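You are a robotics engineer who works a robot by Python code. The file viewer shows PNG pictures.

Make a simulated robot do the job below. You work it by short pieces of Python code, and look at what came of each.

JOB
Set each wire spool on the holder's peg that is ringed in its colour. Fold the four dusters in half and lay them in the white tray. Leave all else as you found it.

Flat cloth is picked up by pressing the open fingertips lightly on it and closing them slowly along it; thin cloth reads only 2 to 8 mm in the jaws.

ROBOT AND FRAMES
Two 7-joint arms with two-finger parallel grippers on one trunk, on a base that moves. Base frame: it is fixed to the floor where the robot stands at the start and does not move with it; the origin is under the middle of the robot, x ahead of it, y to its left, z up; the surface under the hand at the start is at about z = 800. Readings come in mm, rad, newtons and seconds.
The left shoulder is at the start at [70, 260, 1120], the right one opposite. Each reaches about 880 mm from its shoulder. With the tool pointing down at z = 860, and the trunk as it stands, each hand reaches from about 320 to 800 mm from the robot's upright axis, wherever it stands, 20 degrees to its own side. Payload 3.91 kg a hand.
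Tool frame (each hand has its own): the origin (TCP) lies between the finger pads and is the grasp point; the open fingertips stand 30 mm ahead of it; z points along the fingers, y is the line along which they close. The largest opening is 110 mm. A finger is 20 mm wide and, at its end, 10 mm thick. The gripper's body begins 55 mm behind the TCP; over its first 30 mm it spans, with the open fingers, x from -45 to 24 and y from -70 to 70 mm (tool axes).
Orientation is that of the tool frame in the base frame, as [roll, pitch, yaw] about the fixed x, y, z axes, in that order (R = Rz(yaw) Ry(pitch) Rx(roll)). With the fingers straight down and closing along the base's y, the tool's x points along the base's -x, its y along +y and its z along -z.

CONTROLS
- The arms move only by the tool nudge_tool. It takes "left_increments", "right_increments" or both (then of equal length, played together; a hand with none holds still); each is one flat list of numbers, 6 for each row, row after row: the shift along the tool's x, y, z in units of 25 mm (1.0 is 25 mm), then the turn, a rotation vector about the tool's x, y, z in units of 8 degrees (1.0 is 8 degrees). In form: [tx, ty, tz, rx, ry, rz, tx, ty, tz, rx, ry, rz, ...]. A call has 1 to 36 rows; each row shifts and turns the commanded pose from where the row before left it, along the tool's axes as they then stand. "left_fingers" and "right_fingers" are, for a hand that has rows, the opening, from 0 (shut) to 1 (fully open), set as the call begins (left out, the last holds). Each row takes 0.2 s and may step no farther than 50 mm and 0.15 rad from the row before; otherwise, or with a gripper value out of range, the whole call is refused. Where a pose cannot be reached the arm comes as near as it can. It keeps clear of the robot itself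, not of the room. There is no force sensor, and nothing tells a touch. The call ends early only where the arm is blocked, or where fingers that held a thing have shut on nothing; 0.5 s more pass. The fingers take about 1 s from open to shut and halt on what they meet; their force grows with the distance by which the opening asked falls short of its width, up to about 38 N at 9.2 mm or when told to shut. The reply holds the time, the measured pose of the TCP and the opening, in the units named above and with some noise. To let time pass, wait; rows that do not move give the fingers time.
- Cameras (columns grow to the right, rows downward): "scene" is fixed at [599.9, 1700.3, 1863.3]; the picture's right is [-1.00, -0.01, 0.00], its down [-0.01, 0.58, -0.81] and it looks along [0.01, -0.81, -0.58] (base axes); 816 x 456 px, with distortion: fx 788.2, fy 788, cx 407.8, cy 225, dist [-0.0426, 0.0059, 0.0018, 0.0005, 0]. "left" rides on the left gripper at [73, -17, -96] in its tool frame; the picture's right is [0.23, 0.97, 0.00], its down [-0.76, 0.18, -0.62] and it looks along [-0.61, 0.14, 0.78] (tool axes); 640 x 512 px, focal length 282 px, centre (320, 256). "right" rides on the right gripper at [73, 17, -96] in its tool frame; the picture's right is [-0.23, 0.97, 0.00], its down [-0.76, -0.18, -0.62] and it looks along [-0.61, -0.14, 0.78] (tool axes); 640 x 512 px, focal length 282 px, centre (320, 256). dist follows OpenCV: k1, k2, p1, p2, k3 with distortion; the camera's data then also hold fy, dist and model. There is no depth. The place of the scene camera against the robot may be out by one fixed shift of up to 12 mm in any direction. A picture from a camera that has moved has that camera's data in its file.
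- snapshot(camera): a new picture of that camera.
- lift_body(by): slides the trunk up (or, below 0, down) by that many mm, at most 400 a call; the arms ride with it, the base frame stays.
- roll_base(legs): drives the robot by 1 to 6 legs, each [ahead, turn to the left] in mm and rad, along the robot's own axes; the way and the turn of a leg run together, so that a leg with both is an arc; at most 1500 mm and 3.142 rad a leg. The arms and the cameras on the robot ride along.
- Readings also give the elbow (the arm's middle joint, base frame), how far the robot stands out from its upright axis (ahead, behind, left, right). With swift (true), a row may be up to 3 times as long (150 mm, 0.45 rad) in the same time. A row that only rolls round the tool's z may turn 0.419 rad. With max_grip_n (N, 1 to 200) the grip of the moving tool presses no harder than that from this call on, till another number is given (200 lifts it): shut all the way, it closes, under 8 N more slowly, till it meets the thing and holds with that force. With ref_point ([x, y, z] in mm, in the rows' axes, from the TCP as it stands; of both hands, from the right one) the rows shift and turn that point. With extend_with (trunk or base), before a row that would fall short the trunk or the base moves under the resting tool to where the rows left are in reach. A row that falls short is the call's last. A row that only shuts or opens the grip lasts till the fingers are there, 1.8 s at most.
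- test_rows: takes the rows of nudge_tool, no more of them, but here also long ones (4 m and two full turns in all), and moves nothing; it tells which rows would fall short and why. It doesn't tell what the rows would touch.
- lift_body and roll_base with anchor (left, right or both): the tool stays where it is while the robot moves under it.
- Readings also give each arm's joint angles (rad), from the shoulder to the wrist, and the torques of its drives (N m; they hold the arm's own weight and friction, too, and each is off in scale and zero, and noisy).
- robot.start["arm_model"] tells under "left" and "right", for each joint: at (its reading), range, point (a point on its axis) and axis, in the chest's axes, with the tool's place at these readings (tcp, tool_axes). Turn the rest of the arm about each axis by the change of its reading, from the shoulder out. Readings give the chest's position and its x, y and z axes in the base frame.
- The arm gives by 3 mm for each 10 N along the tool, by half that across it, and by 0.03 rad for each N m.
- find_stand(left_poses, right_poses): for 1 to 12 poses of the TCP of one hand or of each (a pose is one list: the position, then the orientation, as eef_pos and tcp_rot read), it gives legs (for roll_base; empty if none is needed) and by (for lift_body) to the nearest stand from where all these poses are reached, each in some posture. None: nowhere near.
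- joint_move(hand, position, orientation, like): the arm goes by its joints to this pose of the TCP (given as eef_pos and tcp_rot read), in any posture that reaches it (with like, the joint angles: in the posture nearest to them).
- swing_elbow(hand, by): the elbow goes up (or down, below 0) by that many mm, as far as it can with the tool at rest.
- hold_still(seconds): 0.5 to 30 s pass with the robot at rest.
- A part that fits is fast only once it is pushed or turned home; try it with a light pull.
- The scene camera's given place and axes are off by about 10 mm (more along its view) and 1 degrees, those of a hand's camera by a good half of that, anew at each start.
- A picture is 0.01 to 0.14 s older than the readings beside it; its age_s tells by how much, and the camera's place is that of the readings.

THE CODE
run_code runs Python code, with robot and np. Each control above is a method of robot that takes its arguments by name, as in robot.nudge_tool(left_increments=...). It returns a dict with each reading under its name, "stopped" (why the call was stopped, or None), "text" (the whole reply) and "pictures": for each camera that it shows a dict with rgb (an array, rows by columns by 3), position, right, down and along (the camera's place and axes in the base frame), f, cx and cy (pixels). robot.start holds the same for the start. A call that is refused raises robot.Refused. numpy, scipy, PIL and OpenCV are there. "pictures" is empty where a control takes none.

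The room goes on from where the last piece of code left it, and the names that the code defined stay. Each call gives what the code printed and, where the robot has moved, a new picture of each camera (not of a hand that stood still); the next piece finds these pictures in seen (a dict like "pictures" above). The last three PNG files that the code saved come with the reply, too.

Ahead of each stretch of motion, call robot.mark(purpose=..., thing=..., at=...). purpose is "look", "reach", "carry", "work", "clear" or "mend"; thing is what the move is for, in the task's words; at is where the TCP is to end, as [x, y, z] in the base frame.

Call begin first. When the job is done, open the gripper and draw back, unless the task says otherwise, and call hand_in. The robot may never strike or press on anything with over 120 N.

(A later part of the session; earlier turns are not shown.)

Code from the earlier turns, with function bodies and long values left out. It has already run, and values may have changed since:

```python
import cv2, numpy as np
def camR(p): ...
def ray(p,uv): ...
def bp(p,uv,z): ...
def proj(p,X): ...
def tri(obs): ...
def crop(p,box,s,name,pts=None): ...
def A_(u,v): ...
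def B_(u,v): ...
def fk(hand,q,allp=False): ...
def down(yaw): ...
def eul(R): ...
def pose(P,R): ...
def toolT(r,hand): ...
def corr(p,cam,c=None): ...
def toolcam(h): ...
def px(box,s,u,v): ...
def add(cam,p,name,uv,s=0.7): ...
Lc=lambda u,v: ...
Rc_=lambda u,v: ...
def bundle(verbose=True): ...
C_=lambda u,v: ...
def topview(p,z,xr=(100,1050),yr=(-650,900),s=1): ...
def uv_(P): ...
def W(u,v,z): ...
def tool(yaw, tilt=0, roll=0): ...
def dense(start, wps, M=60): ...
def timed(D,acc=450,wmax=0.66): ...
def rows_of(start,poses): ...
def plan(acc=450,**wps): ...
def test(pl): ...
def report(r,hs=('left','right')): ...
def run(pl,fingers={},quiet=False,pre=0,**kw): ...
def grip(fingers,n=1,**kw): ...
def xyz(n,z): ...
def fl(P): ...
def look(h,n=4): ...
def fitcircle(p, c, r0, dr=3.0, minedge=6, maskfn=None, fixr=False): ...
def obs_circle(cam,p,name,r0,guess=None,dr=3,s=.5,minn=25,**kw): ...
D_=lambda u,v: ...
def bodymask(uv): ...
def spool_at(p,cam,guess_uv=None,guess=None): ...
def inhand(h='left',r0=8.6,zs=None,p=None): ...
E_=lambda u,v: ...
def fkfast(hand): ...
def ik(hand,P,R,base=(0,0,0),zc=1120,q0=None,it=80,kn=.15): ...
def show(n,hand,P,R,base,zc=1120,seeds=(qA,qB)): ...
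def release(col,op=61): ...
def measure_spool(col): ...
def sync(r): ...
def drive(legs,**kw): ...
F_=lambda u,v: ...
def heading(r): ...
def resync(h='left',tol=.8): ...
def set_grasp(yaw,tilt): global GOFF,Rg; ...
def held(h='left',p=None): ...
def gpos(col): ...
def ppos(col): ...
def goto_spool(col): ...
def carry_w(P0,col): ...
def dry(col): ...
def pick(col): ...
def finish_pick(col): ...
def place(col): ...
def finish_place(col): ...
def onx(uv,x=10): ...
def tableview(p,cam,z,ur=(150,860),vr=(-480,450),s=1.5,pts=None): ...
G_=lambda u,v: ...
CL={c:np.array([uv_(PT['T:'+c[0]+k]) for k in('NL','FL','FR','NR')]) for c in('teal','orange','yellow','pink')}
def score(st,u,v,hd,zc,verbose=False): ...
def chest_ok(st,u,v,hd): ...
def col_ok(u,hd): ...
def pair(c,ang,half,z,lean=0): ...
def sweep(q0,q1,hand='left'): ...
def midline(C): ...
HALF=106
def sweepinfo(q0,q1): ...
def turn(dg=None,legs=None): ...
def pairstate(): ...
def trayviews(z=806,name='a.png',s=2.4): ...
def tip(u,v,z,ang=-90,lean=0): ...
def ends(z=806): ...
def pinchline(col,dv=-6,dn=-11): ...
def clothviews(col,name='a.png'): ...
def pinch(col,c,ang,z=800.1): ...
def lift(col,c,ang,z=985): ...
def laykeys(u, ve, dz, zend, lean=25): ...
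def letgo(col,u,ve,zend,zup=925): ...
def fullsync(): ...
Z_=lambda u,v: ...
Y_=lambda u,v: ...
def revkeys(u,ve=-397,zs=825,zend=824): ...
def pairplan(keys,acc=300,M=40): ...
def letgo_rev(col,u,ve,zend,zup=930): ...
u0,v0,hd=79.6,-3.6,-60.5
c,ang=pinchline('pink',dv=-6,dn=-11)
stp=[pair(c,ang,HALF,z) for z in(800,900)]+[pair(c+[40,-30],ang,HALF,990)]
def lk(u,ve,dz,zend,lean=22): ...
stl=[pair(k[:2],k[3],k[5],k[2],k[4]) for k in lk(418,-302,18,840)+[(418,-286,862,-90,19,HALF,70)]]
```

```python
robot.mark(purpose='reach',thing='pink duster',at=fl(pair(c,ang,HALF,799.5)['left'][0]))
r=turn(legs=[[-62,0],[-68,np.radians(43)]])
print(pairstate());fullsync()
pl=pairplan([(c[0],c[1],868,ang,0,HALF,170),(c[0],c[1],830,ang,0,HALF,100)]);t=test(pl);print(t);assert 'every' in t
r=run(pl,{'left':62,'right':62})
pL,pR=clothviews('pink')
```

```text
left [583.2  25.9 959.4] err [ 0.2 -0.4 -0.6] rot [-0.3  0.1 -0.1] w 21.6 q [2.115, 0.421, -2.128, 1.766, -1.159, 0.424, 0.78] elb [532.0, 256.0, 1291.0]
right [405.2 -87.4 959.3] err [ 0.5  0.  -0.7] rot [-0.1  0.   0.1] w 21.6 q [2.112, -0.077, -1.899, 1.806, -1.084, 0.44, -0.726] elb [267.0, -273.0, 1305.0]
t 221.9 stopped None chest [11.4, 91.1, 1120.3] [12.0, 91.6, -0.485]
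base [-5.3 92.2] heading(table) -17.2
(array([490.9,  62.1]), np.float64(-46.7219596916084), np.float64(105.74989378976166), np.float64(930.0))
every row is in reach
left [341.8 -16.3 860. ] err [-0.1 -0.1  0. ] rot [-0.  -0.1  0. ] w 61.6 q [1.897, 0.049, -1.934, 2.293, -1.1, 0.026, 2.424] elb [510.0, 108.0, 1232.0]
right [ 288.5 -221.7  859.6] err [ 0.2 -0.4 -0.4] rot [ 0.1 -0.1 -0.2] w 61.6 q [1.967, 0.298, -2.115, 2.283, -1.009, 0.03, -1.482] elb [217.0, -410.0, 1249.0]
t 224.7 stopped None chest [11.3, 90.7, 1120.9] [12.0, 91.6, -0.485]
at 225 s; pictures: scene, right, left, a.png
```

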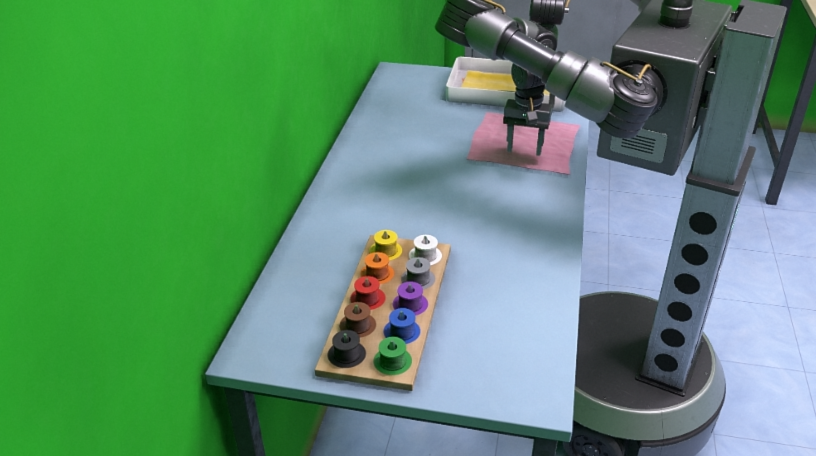

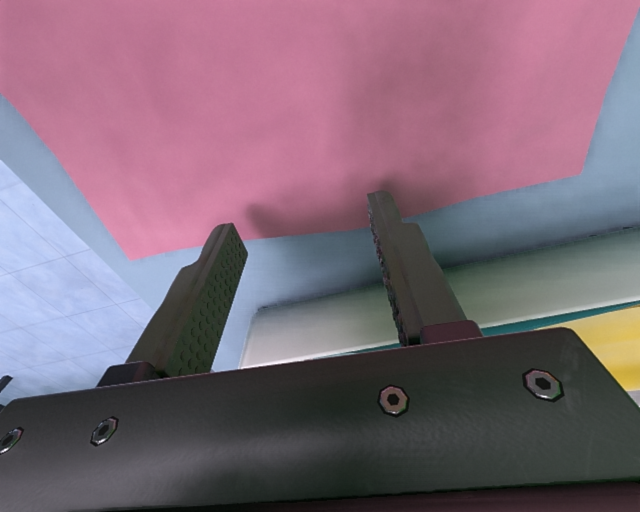

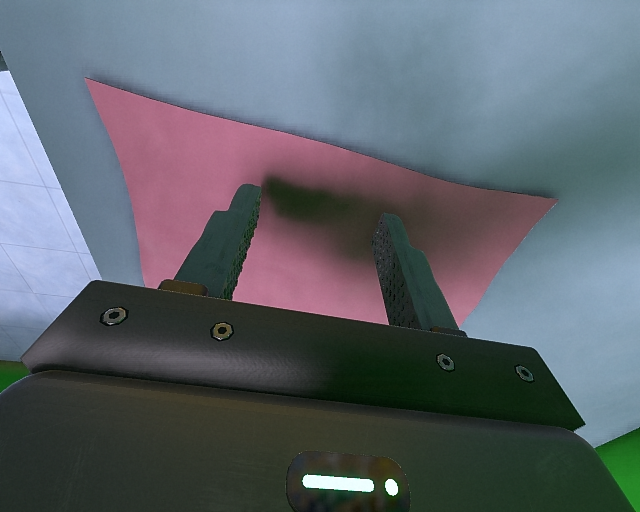

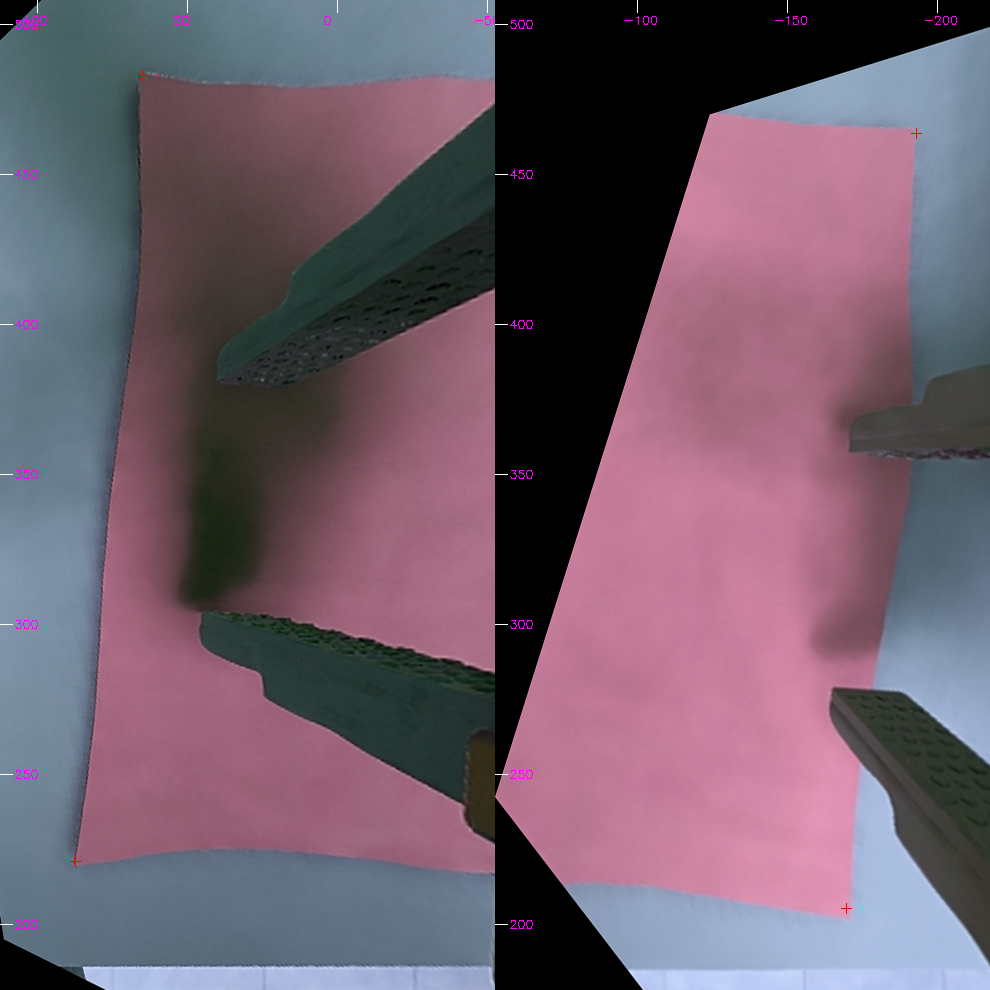

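```python
CL['pink']=np.array([(220,87),(483.5,65.5),(465,-193),(202.5,-171)])
c,ang=pinchline('pink',dv=-5,dn=-11);print(c,ang)
pL,pR=pinch('pink',c,ang,799.7)
```

```text
[331.4 -57.1] -3.9870621442843692
left [341.9 -16.  831.6] err [-0.  -0.6  1.9] rot [-0.1 -0.1  0.1] w 61.6 q [1.826, 0.035, -1.979, 2.267, -1.103, -0.051, 2.4] elb [514.0, 101.0, 1205.0]
right [ 287.8 -220.5  831.7] err [-0.2 -0.1  2. ] rot [-0.3 -0.3  0.3] w 61.6 q [1.897, 0.276, -2.142, 2.26, -1.012, -0.045, -1.497] elb [230.0, -408.0, 1224.0]
t 225.8 stopped None chest [10.9, 90.7, 1121.1] [12.0, 91.6, -0.485]
give [1.9 2. ]
left [341.  -15.9 831.6] err [-0.9 -0.5  1.9] rot [-0.2 -0.2  0. ] w 10.4 q [1.826, 0.033, -1.977, 2.269, -1.105, -0.052, 2.402] elb [514.0, 101.0, 1205.0]
right [ 287.4 -219.9  831.5] err [-0.6  0.5  1.8] rot [-0.3  0.1  0.3] w 3.2 q [1.895, 0.276, -2.138, 2.257, -1.014, -0.038, -1.497] elb [230.0, -408.0, 1224.0]
t 230.6 stopped None chest [10.6, 90.9, 1120.9] [12.0, 91.6, -0.485]
at 231 s; pictures: scene, right, left, a.png
```

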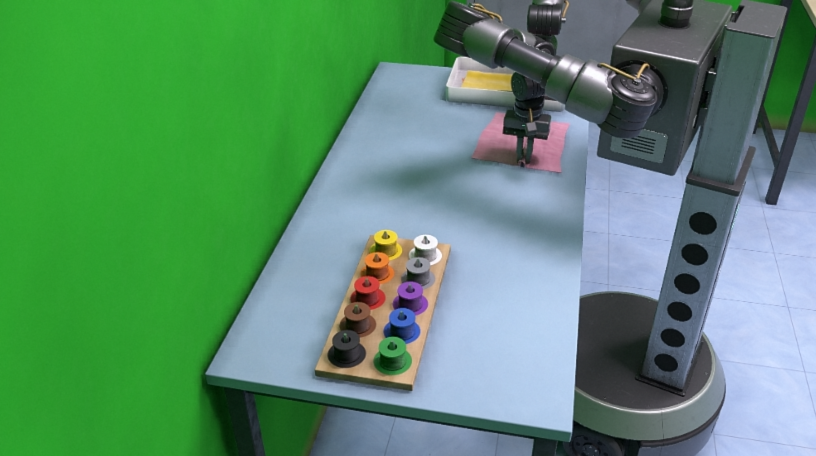

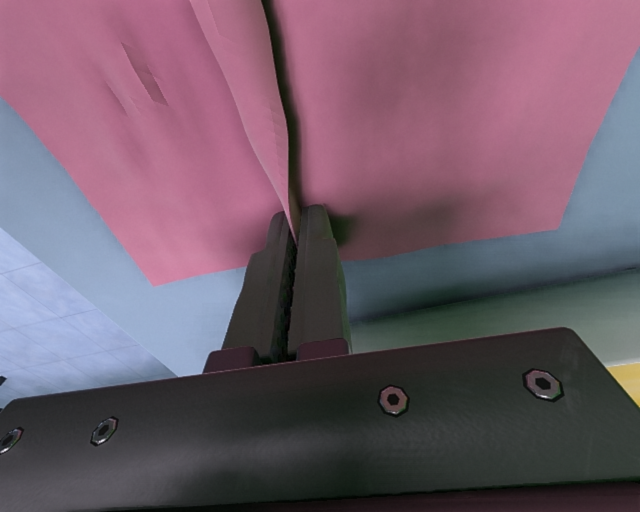

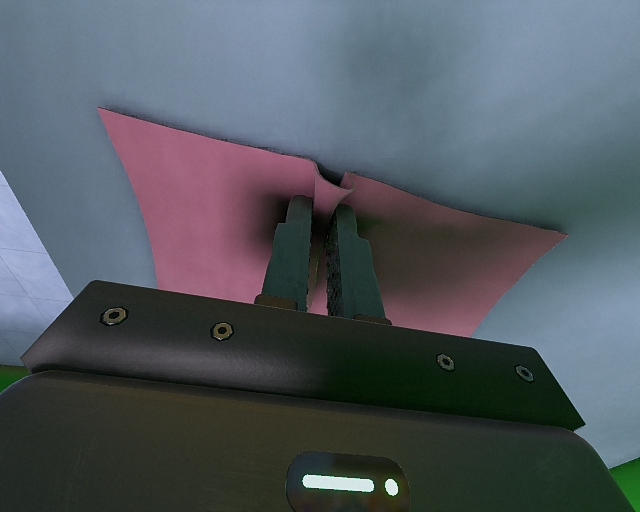

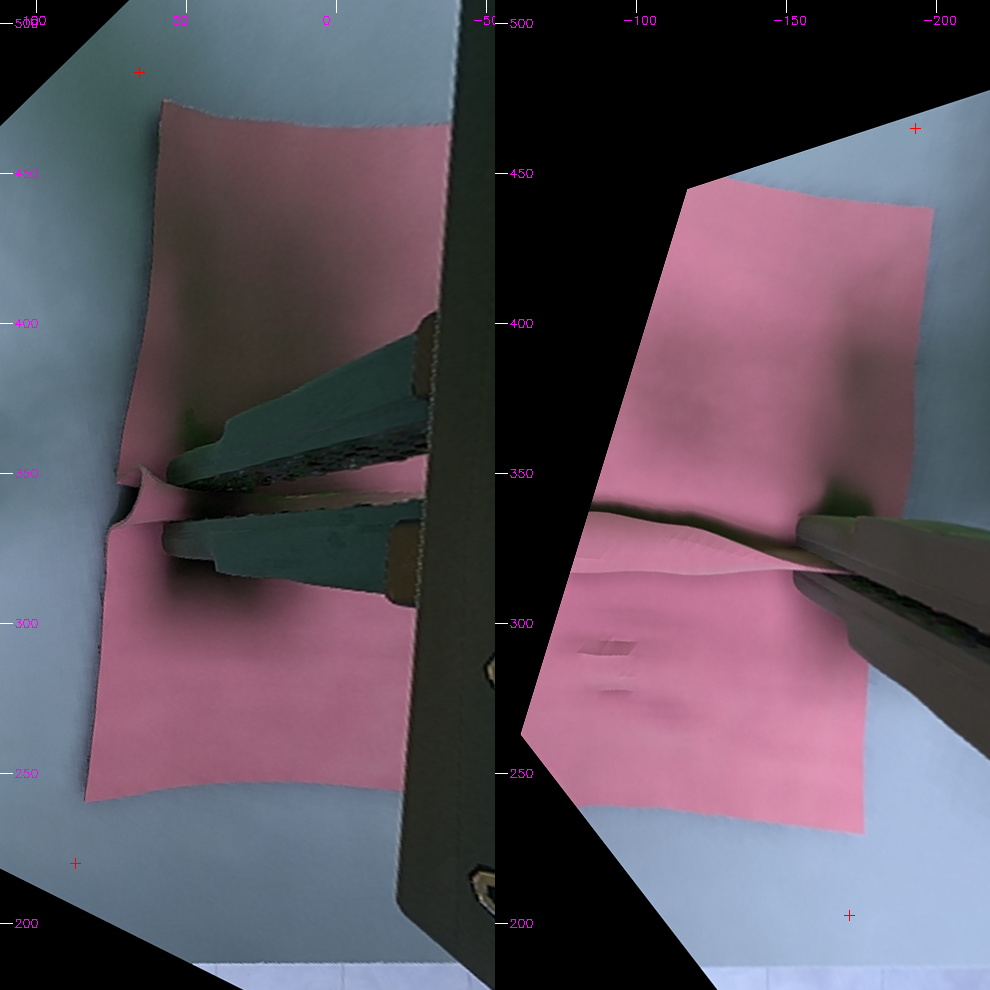

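```python
robot.mark(purpose='work',thing='pink duster',at=fl(pair((372,-45),-15,HALF,1000)['left'][0]))
pl=pairplan([(c[0],c[1],805,ang,0,HALF,12),(c[0],c[1],835,ang,0,HALF,60),(c[0],c[1],925,ang,0,HALF,130),(372,-45,1000,-15,0,HALF,130)]);t=test(pl);print(len(pl['left']),t);assert 'every' in t
r=run(pl,{'left':0,'right':0},max_grip_n=20,pre=2)
ps=look('scene',3);crop(ps,(430,30,590,180),7,'a.png')
```

```text
18 every row is in reach
left [ 403.3  -18.1 1030.4] err [0.2 0.  0.4] rot [-0.3  0.3  0.3] w 7.6 q [2.246, 0.262, -1.784, 2.14, -1.169, 0.529, 1.96] elb [488.0, 210.0, 1349.0]
right [ 310.9 -208.6 1030.5] err [-0.1  0.5  0.5] rot [0.  0.1 0.3] w 2.9 q [2.33, 0.328, -1.927, 2.171, -1.079, 0.541, -1.335] elb [149.0, -383.0, 1366.0]
t 235.1 stopped None chest [11.1, 90.6, 1120.0] [12.0, 91.6, -0.485]
at 235 s; pictures: scene, right, left, a.png
```

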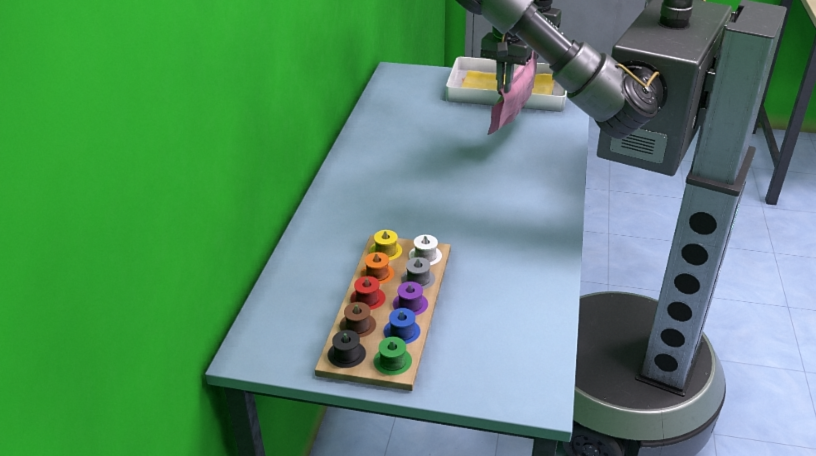

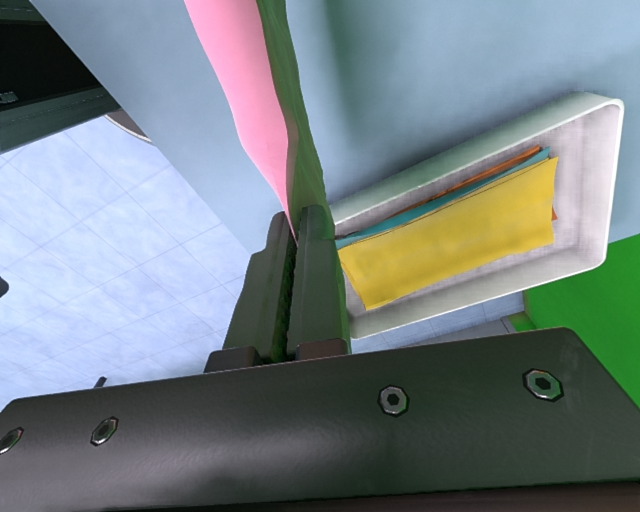

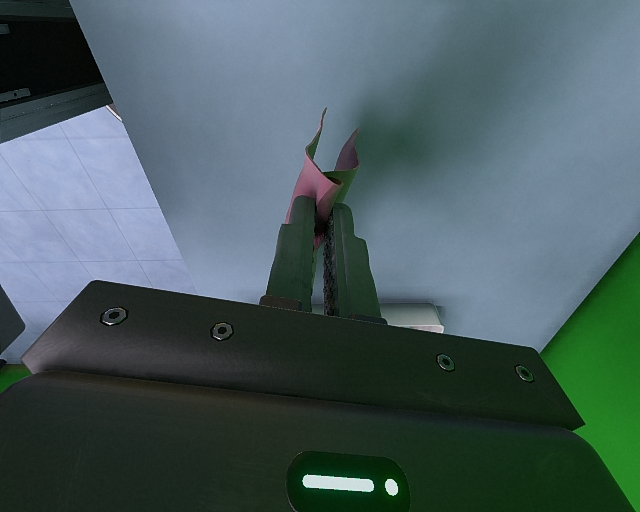

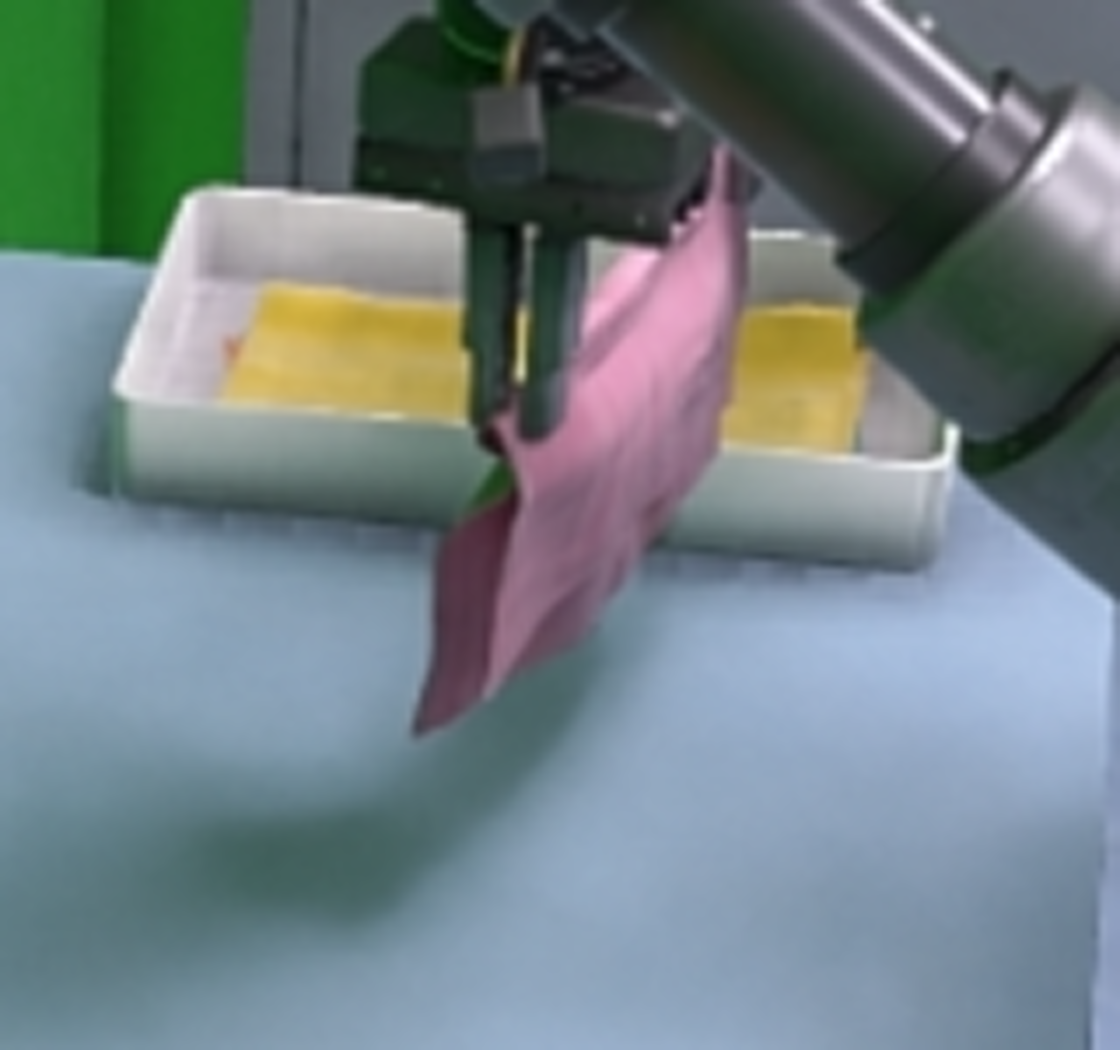

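```python
pL=look('left',2);qL=corr(pL,'left');qs=corr(ps,'scene');Z_=lambda u,v:px((430,30),7,u,v)
c0,a0,_,z0=pairstate();a=np.radians(a0);n=np.array([np.cos(a),np.sin(a)]);l=np.array([-np.sin(a),np.cos(a)])
for nm,A1,B1 in(('far',(359,128),Z_(414,738)),('near',(326,107),Z_(484,700))):
    X,e=tri([(qL,A1),(qs,B1)]);d=uv_(X)-c0;print(nm,'ahead',round(d@n,1),'left',round(d@l,1),'below',round(z0-X[2],1),e)
# height of the yellow stack's fold corner
pR=look('right',2)
print(tri([(corr(pR,'right'),(553,243)),(qs,Z_(266,285))])[0][2],tri([(corr(pR,'right'),(557,157)),(qs,Z_(222,395))])[0][2])
robot.mark(purpose='carry',thing='pink duster',at=fl(pair((419,-380),-90,HALF,842,-14)['left'][0]))
r=turn(legs=[[0,np.radians(-19.5)],[132,np.radians(-23)]]);print(pairstate())
```

```text
far ahead 27.6 left 123.4 below 122.8 [array([-2.2,  0.1]), array([-0.7, -0.1])]
near ahead -3.9 left 138.3 below 92.2 [array([-1.4,  0.2]), array([-0.4, -0. ])]
816.9898362903928 827.2352944631112
left [ 295.3 -363.7 1030.5] err [-0.1 -0.2  0.5] rot [ 0.1  0.2 -0.2] w 7.6 q [2.246, 0.257, -1.785, 2.133, -1.173, 0.534, 1.948] elb [510.0, -253.0, 1348.0]
right [  99.1 -442.1 1030.8] err [0.1 0.3 0.8] rot [0.  0.1 0.3] w 2.5 q [2.33, 0.326, -1.925, 2.171, -1.08, 0.541, -1.335] elb [-138.0, -463.0, 1365.0]
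t 239.1 stopped None chest [78.7, -19.1, 1120.0] [75.6, -20.8, -1.225]
base [78.2 -6.3] heading(table) -59.5
(array([ 268.9, -359.1]), np.float64(-57.38543033393724), np.float64(105.82093074131197), np.float64(1000.0))
at 239 s; pictures: scene, right, left
```

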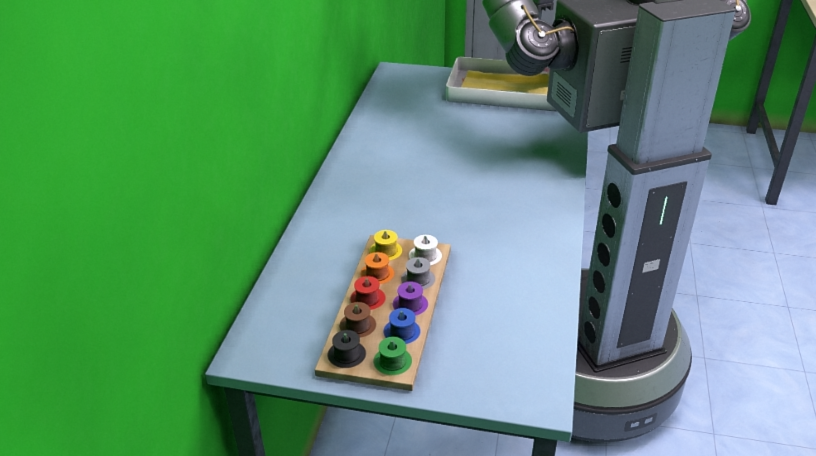

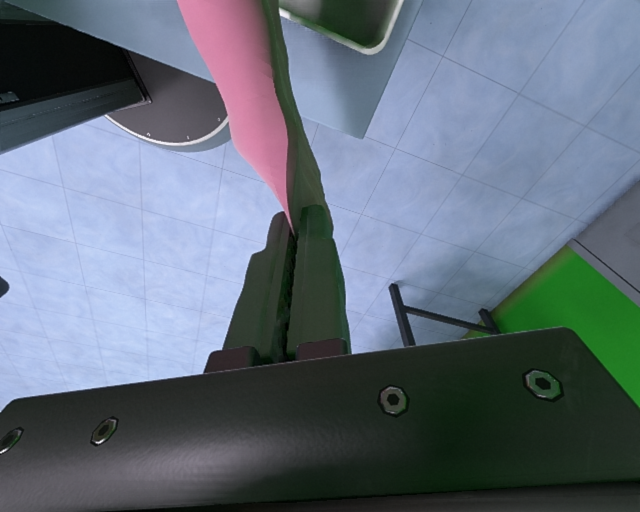

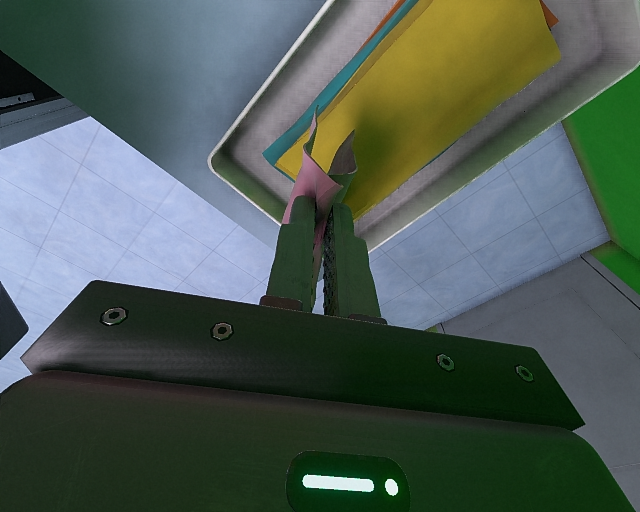

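```python
k=[(416,-262,985,-90,0,HALF,150),(416,-261,955,-90,0,HALF,70),(416,-274,942,-90,0,HALF,55),(416,-298,934,-90,0,HALF,50),(416,-313,930,-90,0,HALF,30),(416,-298,925,-90,0,HALF,35)]
pl=pairplan(k);t=test(pl);print(len(pl['left']),t);assert 'every' in t
r=run(pl)
pL,pR=trayviews(827)
ps=look('scene',3);crop(ps,(430,20,580,120),9,'b.png');crop(pL,(270,80,420,230),6,'c.png')
```

```text
19 every row is in reach
left [ 455.9 -391.2  954.8] err [-1.4 -1.1 -0.2] rot [ 0.1  0.3 -0.4] w 7.2 q [2.136, 0.541, -2.077, 2.028, -1.182, 0.347, 0.894] elb [608.0, -216.0, 1289.0]
right [ 248.1 -350.2  955.3] err [-0.9  0.4  0.3] rot [-0.1 -0.2  0.3] w 2.5 q [2.147, -0.143, -1.838, 1.958, -1.026, 0.394, -0.48] elb [42.0, -441.0, 1316.0]
t 245.8 stopped None chest [78.5, -19.7, 1120.7] [75.6, -20.8, -1.225]
at 247 s; pictures: scene, right, left, a.png, b.png, c.png
```

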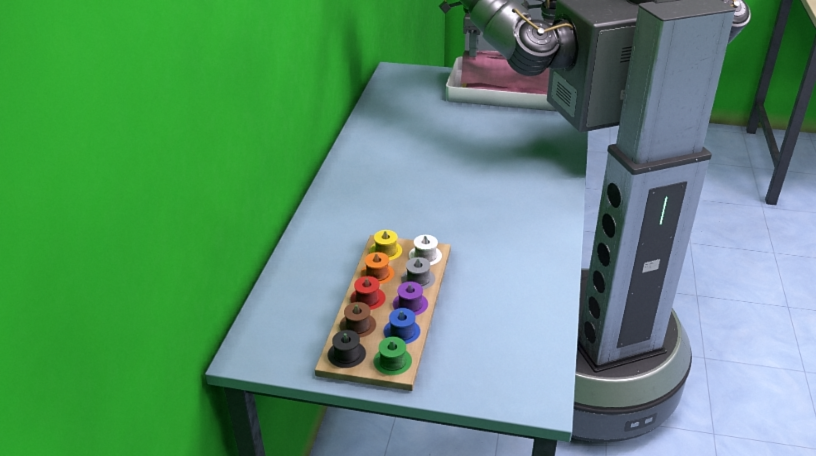

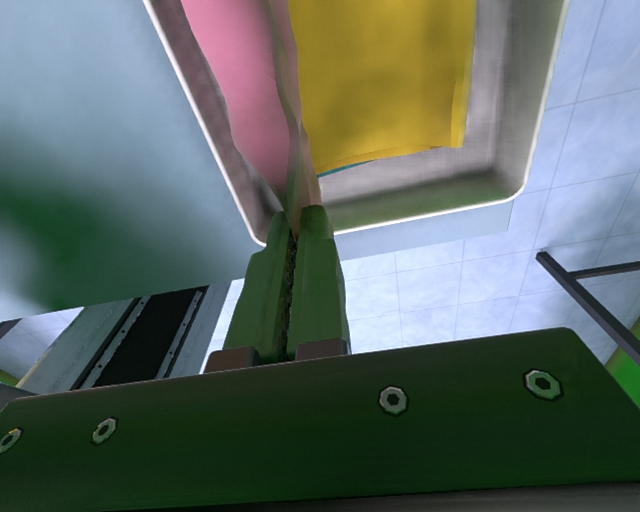

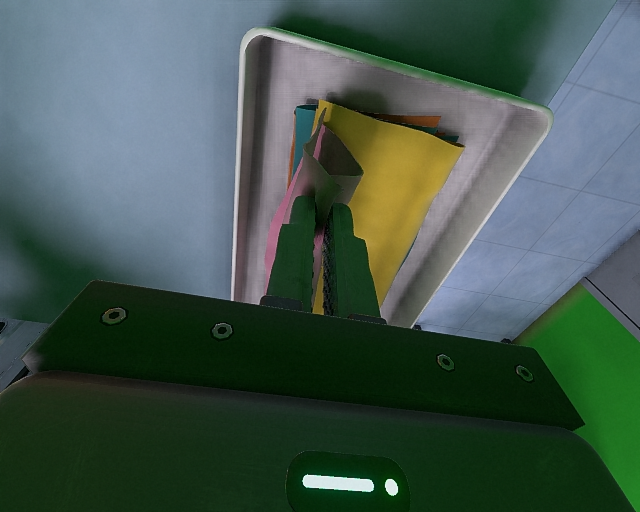

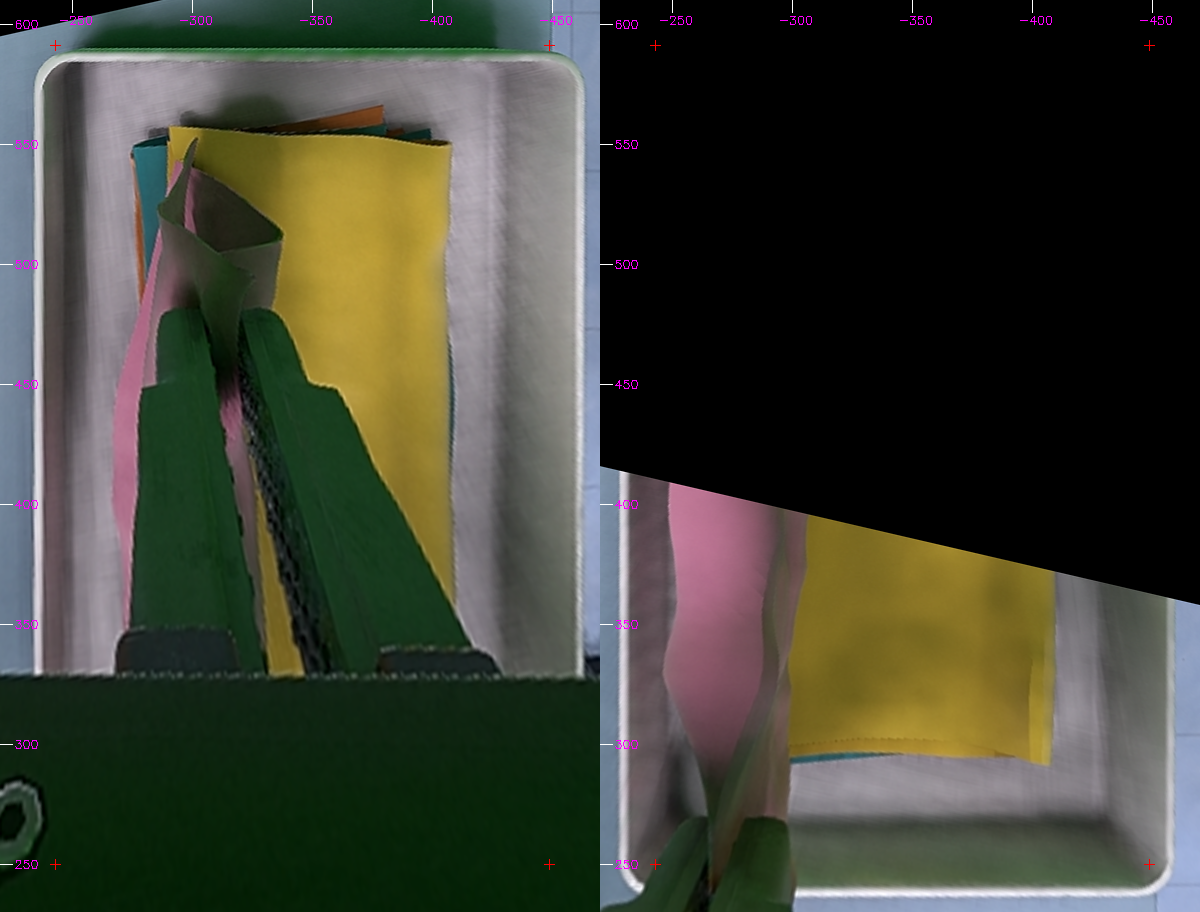

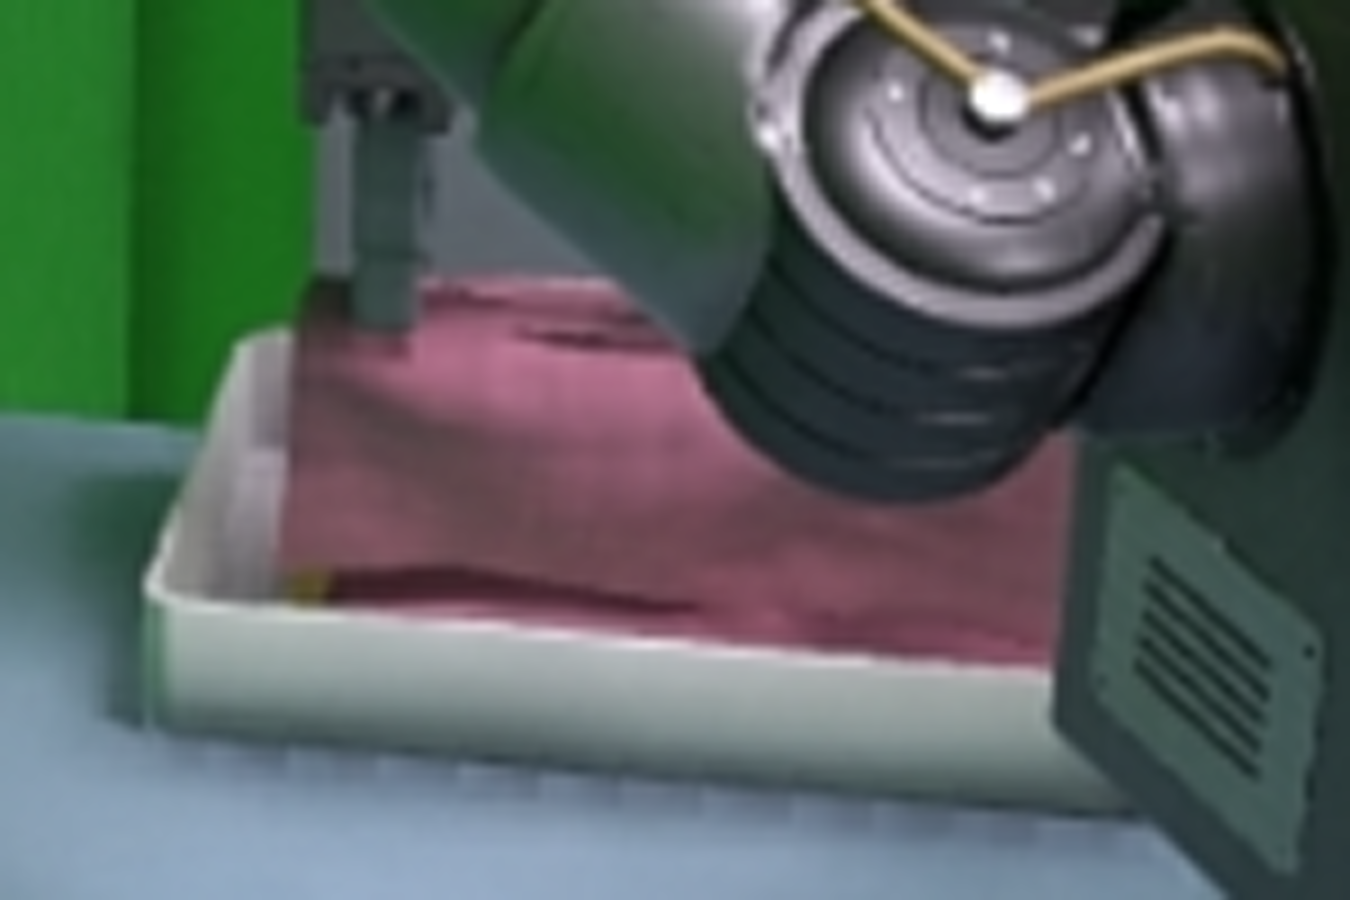

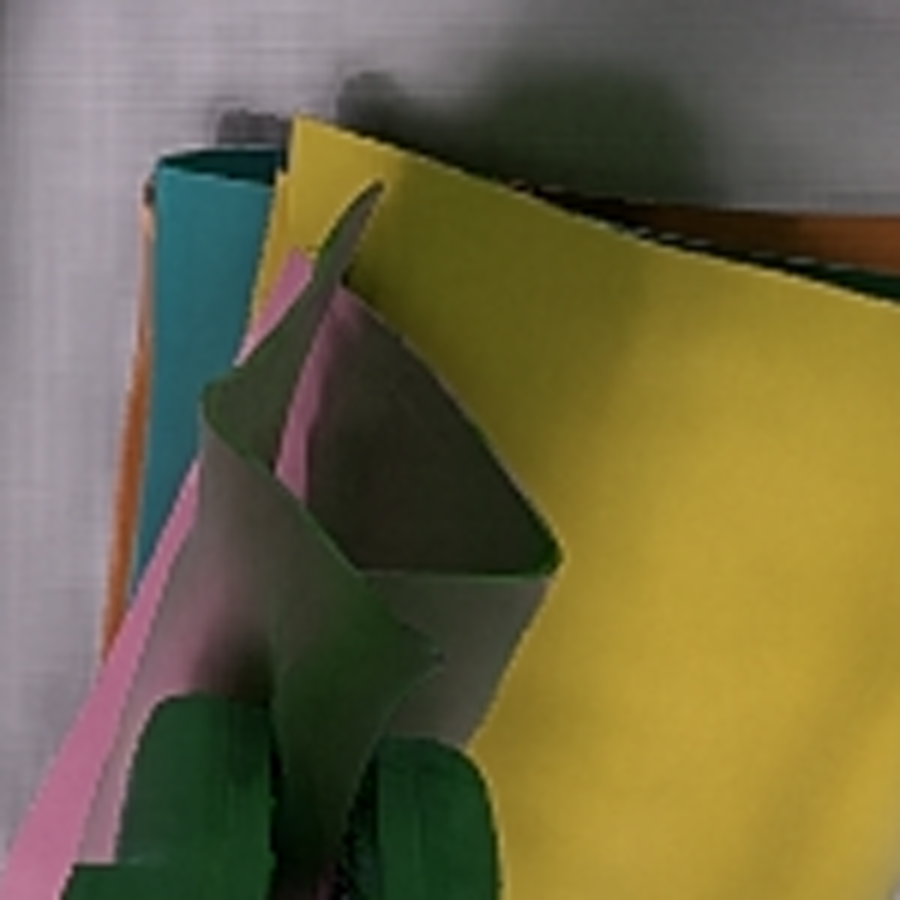

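```python
r=run(pairplan([(416,-296,918,-90,0,HALF,40),(416,-307,906,-90,-2,HALF,50),(416,-334,884,-90,-6,HALF,60),(416,-364,857,-90,-11,HALF,60),(416,-385,839,-90,-14,HALF,45)]))
pL,pR=trayviews(828)
```

```text
left [ 437.9 -483.1  867.4] err [-1.8 -0.4 -0.7] rot [ 0.1  0.5 -0.3] w 2.5 q [1.894, 0.15, -2.25, 1.377, -1.22, 0.585, 0.597] elb [501.0, -329.0, 1221.0]
right [ 231.  -442.6  868.3] err [-0.4  0.6  0.2] rot [0.2 0.2 0.4] w 2.5 q [1.904, 0.028, -2.059, 1.717, -0.894, 0.459, -0.885] elb [-4.0, -509.0, 1230.0]
t 249.8 stopped None chest [78.6, -19.6, 1119.5] [75.6, -20.8, -1.225]
at 250 s; pictures: scene, right, left, a.png
```

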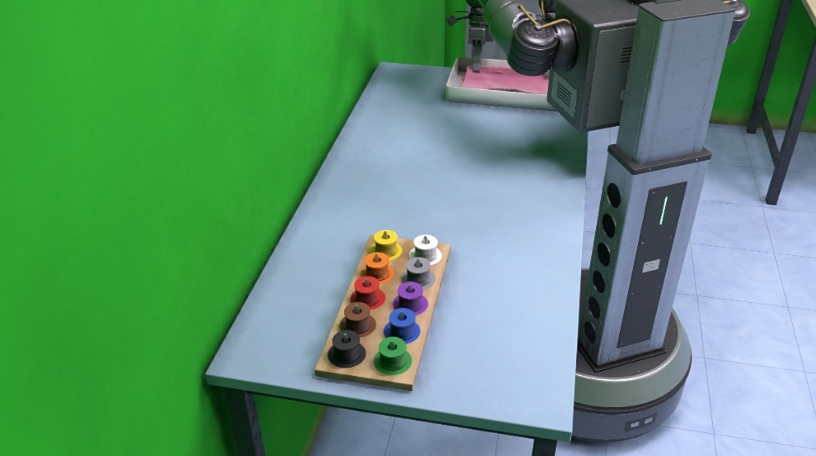

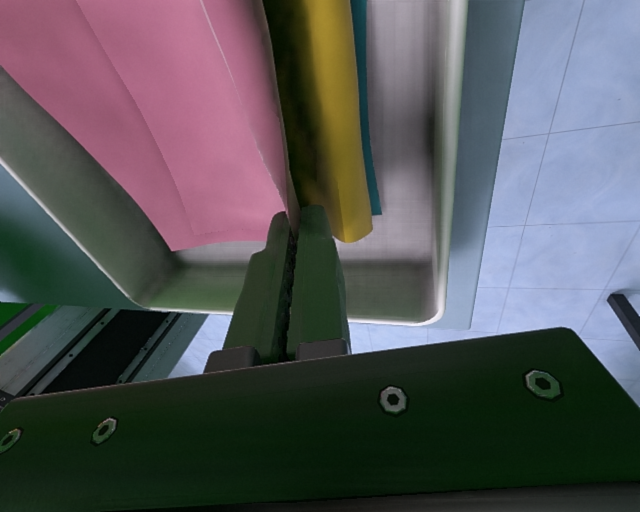

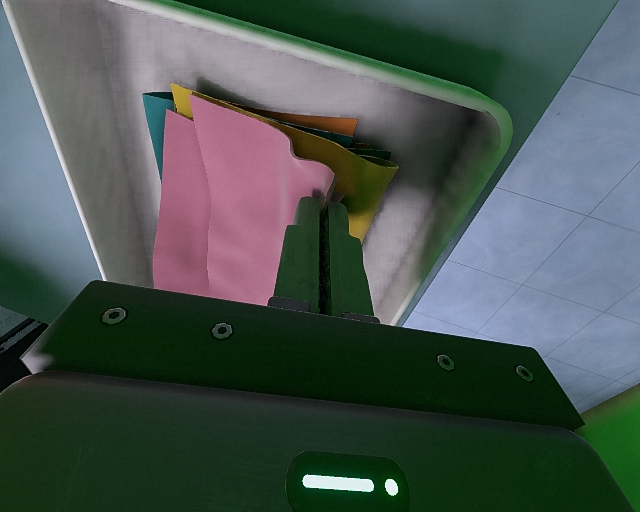

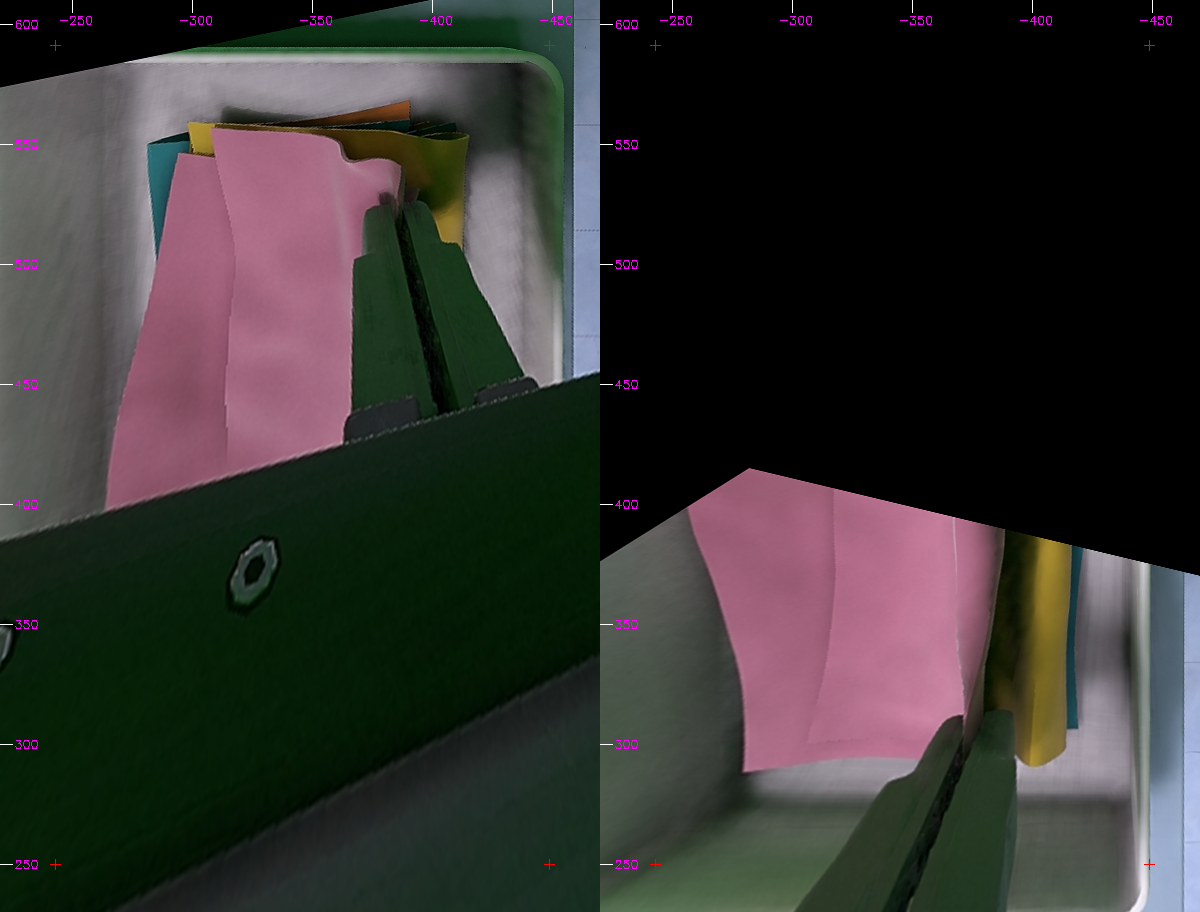

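```python
robot.mark(purpose='mend',thing='pink duster',at=fl(pair((417,-381),-90,HALF,839,-14)['left'][0]))
r=run(pairplan([(417,-368,870,-90,-11,HALF,80),(417,-331,918,-90,-4,HALF,80),(417,-293,928,-90,0,HALF,50)]))
pL,pR=trayviews(827)
ps=look('scene',3);crop(ps,(430,20,580,120),9,'b.png')
```

```text
left [ 458.5 -386.7  957.6] err [-0.7 -1.3 -0.4] rot [ 0.1  0.3 -0.3] w 2.5 q [2.145, 0.553, -2.07, 2.04, -1.194, 0.356, 0.894] elb [610.0, -211.0, 1290.0]
right [ 251.  -345.4  958.3] err [0.1 0.5 0.3] rot [ 0.1 -0.   0.3] w 2.5 q [2.164, -0.154, -1.836, 1.953, -1.012, 0.414, -0.469] elb [45.0, -436.0, 1319.0]
t 252.6 stopped None chest [78.7, -19.7, 1119.3] [75.6, -20.8, -1.225]
at 253 s; pictures: scene, right, left, a.png, b.png
```

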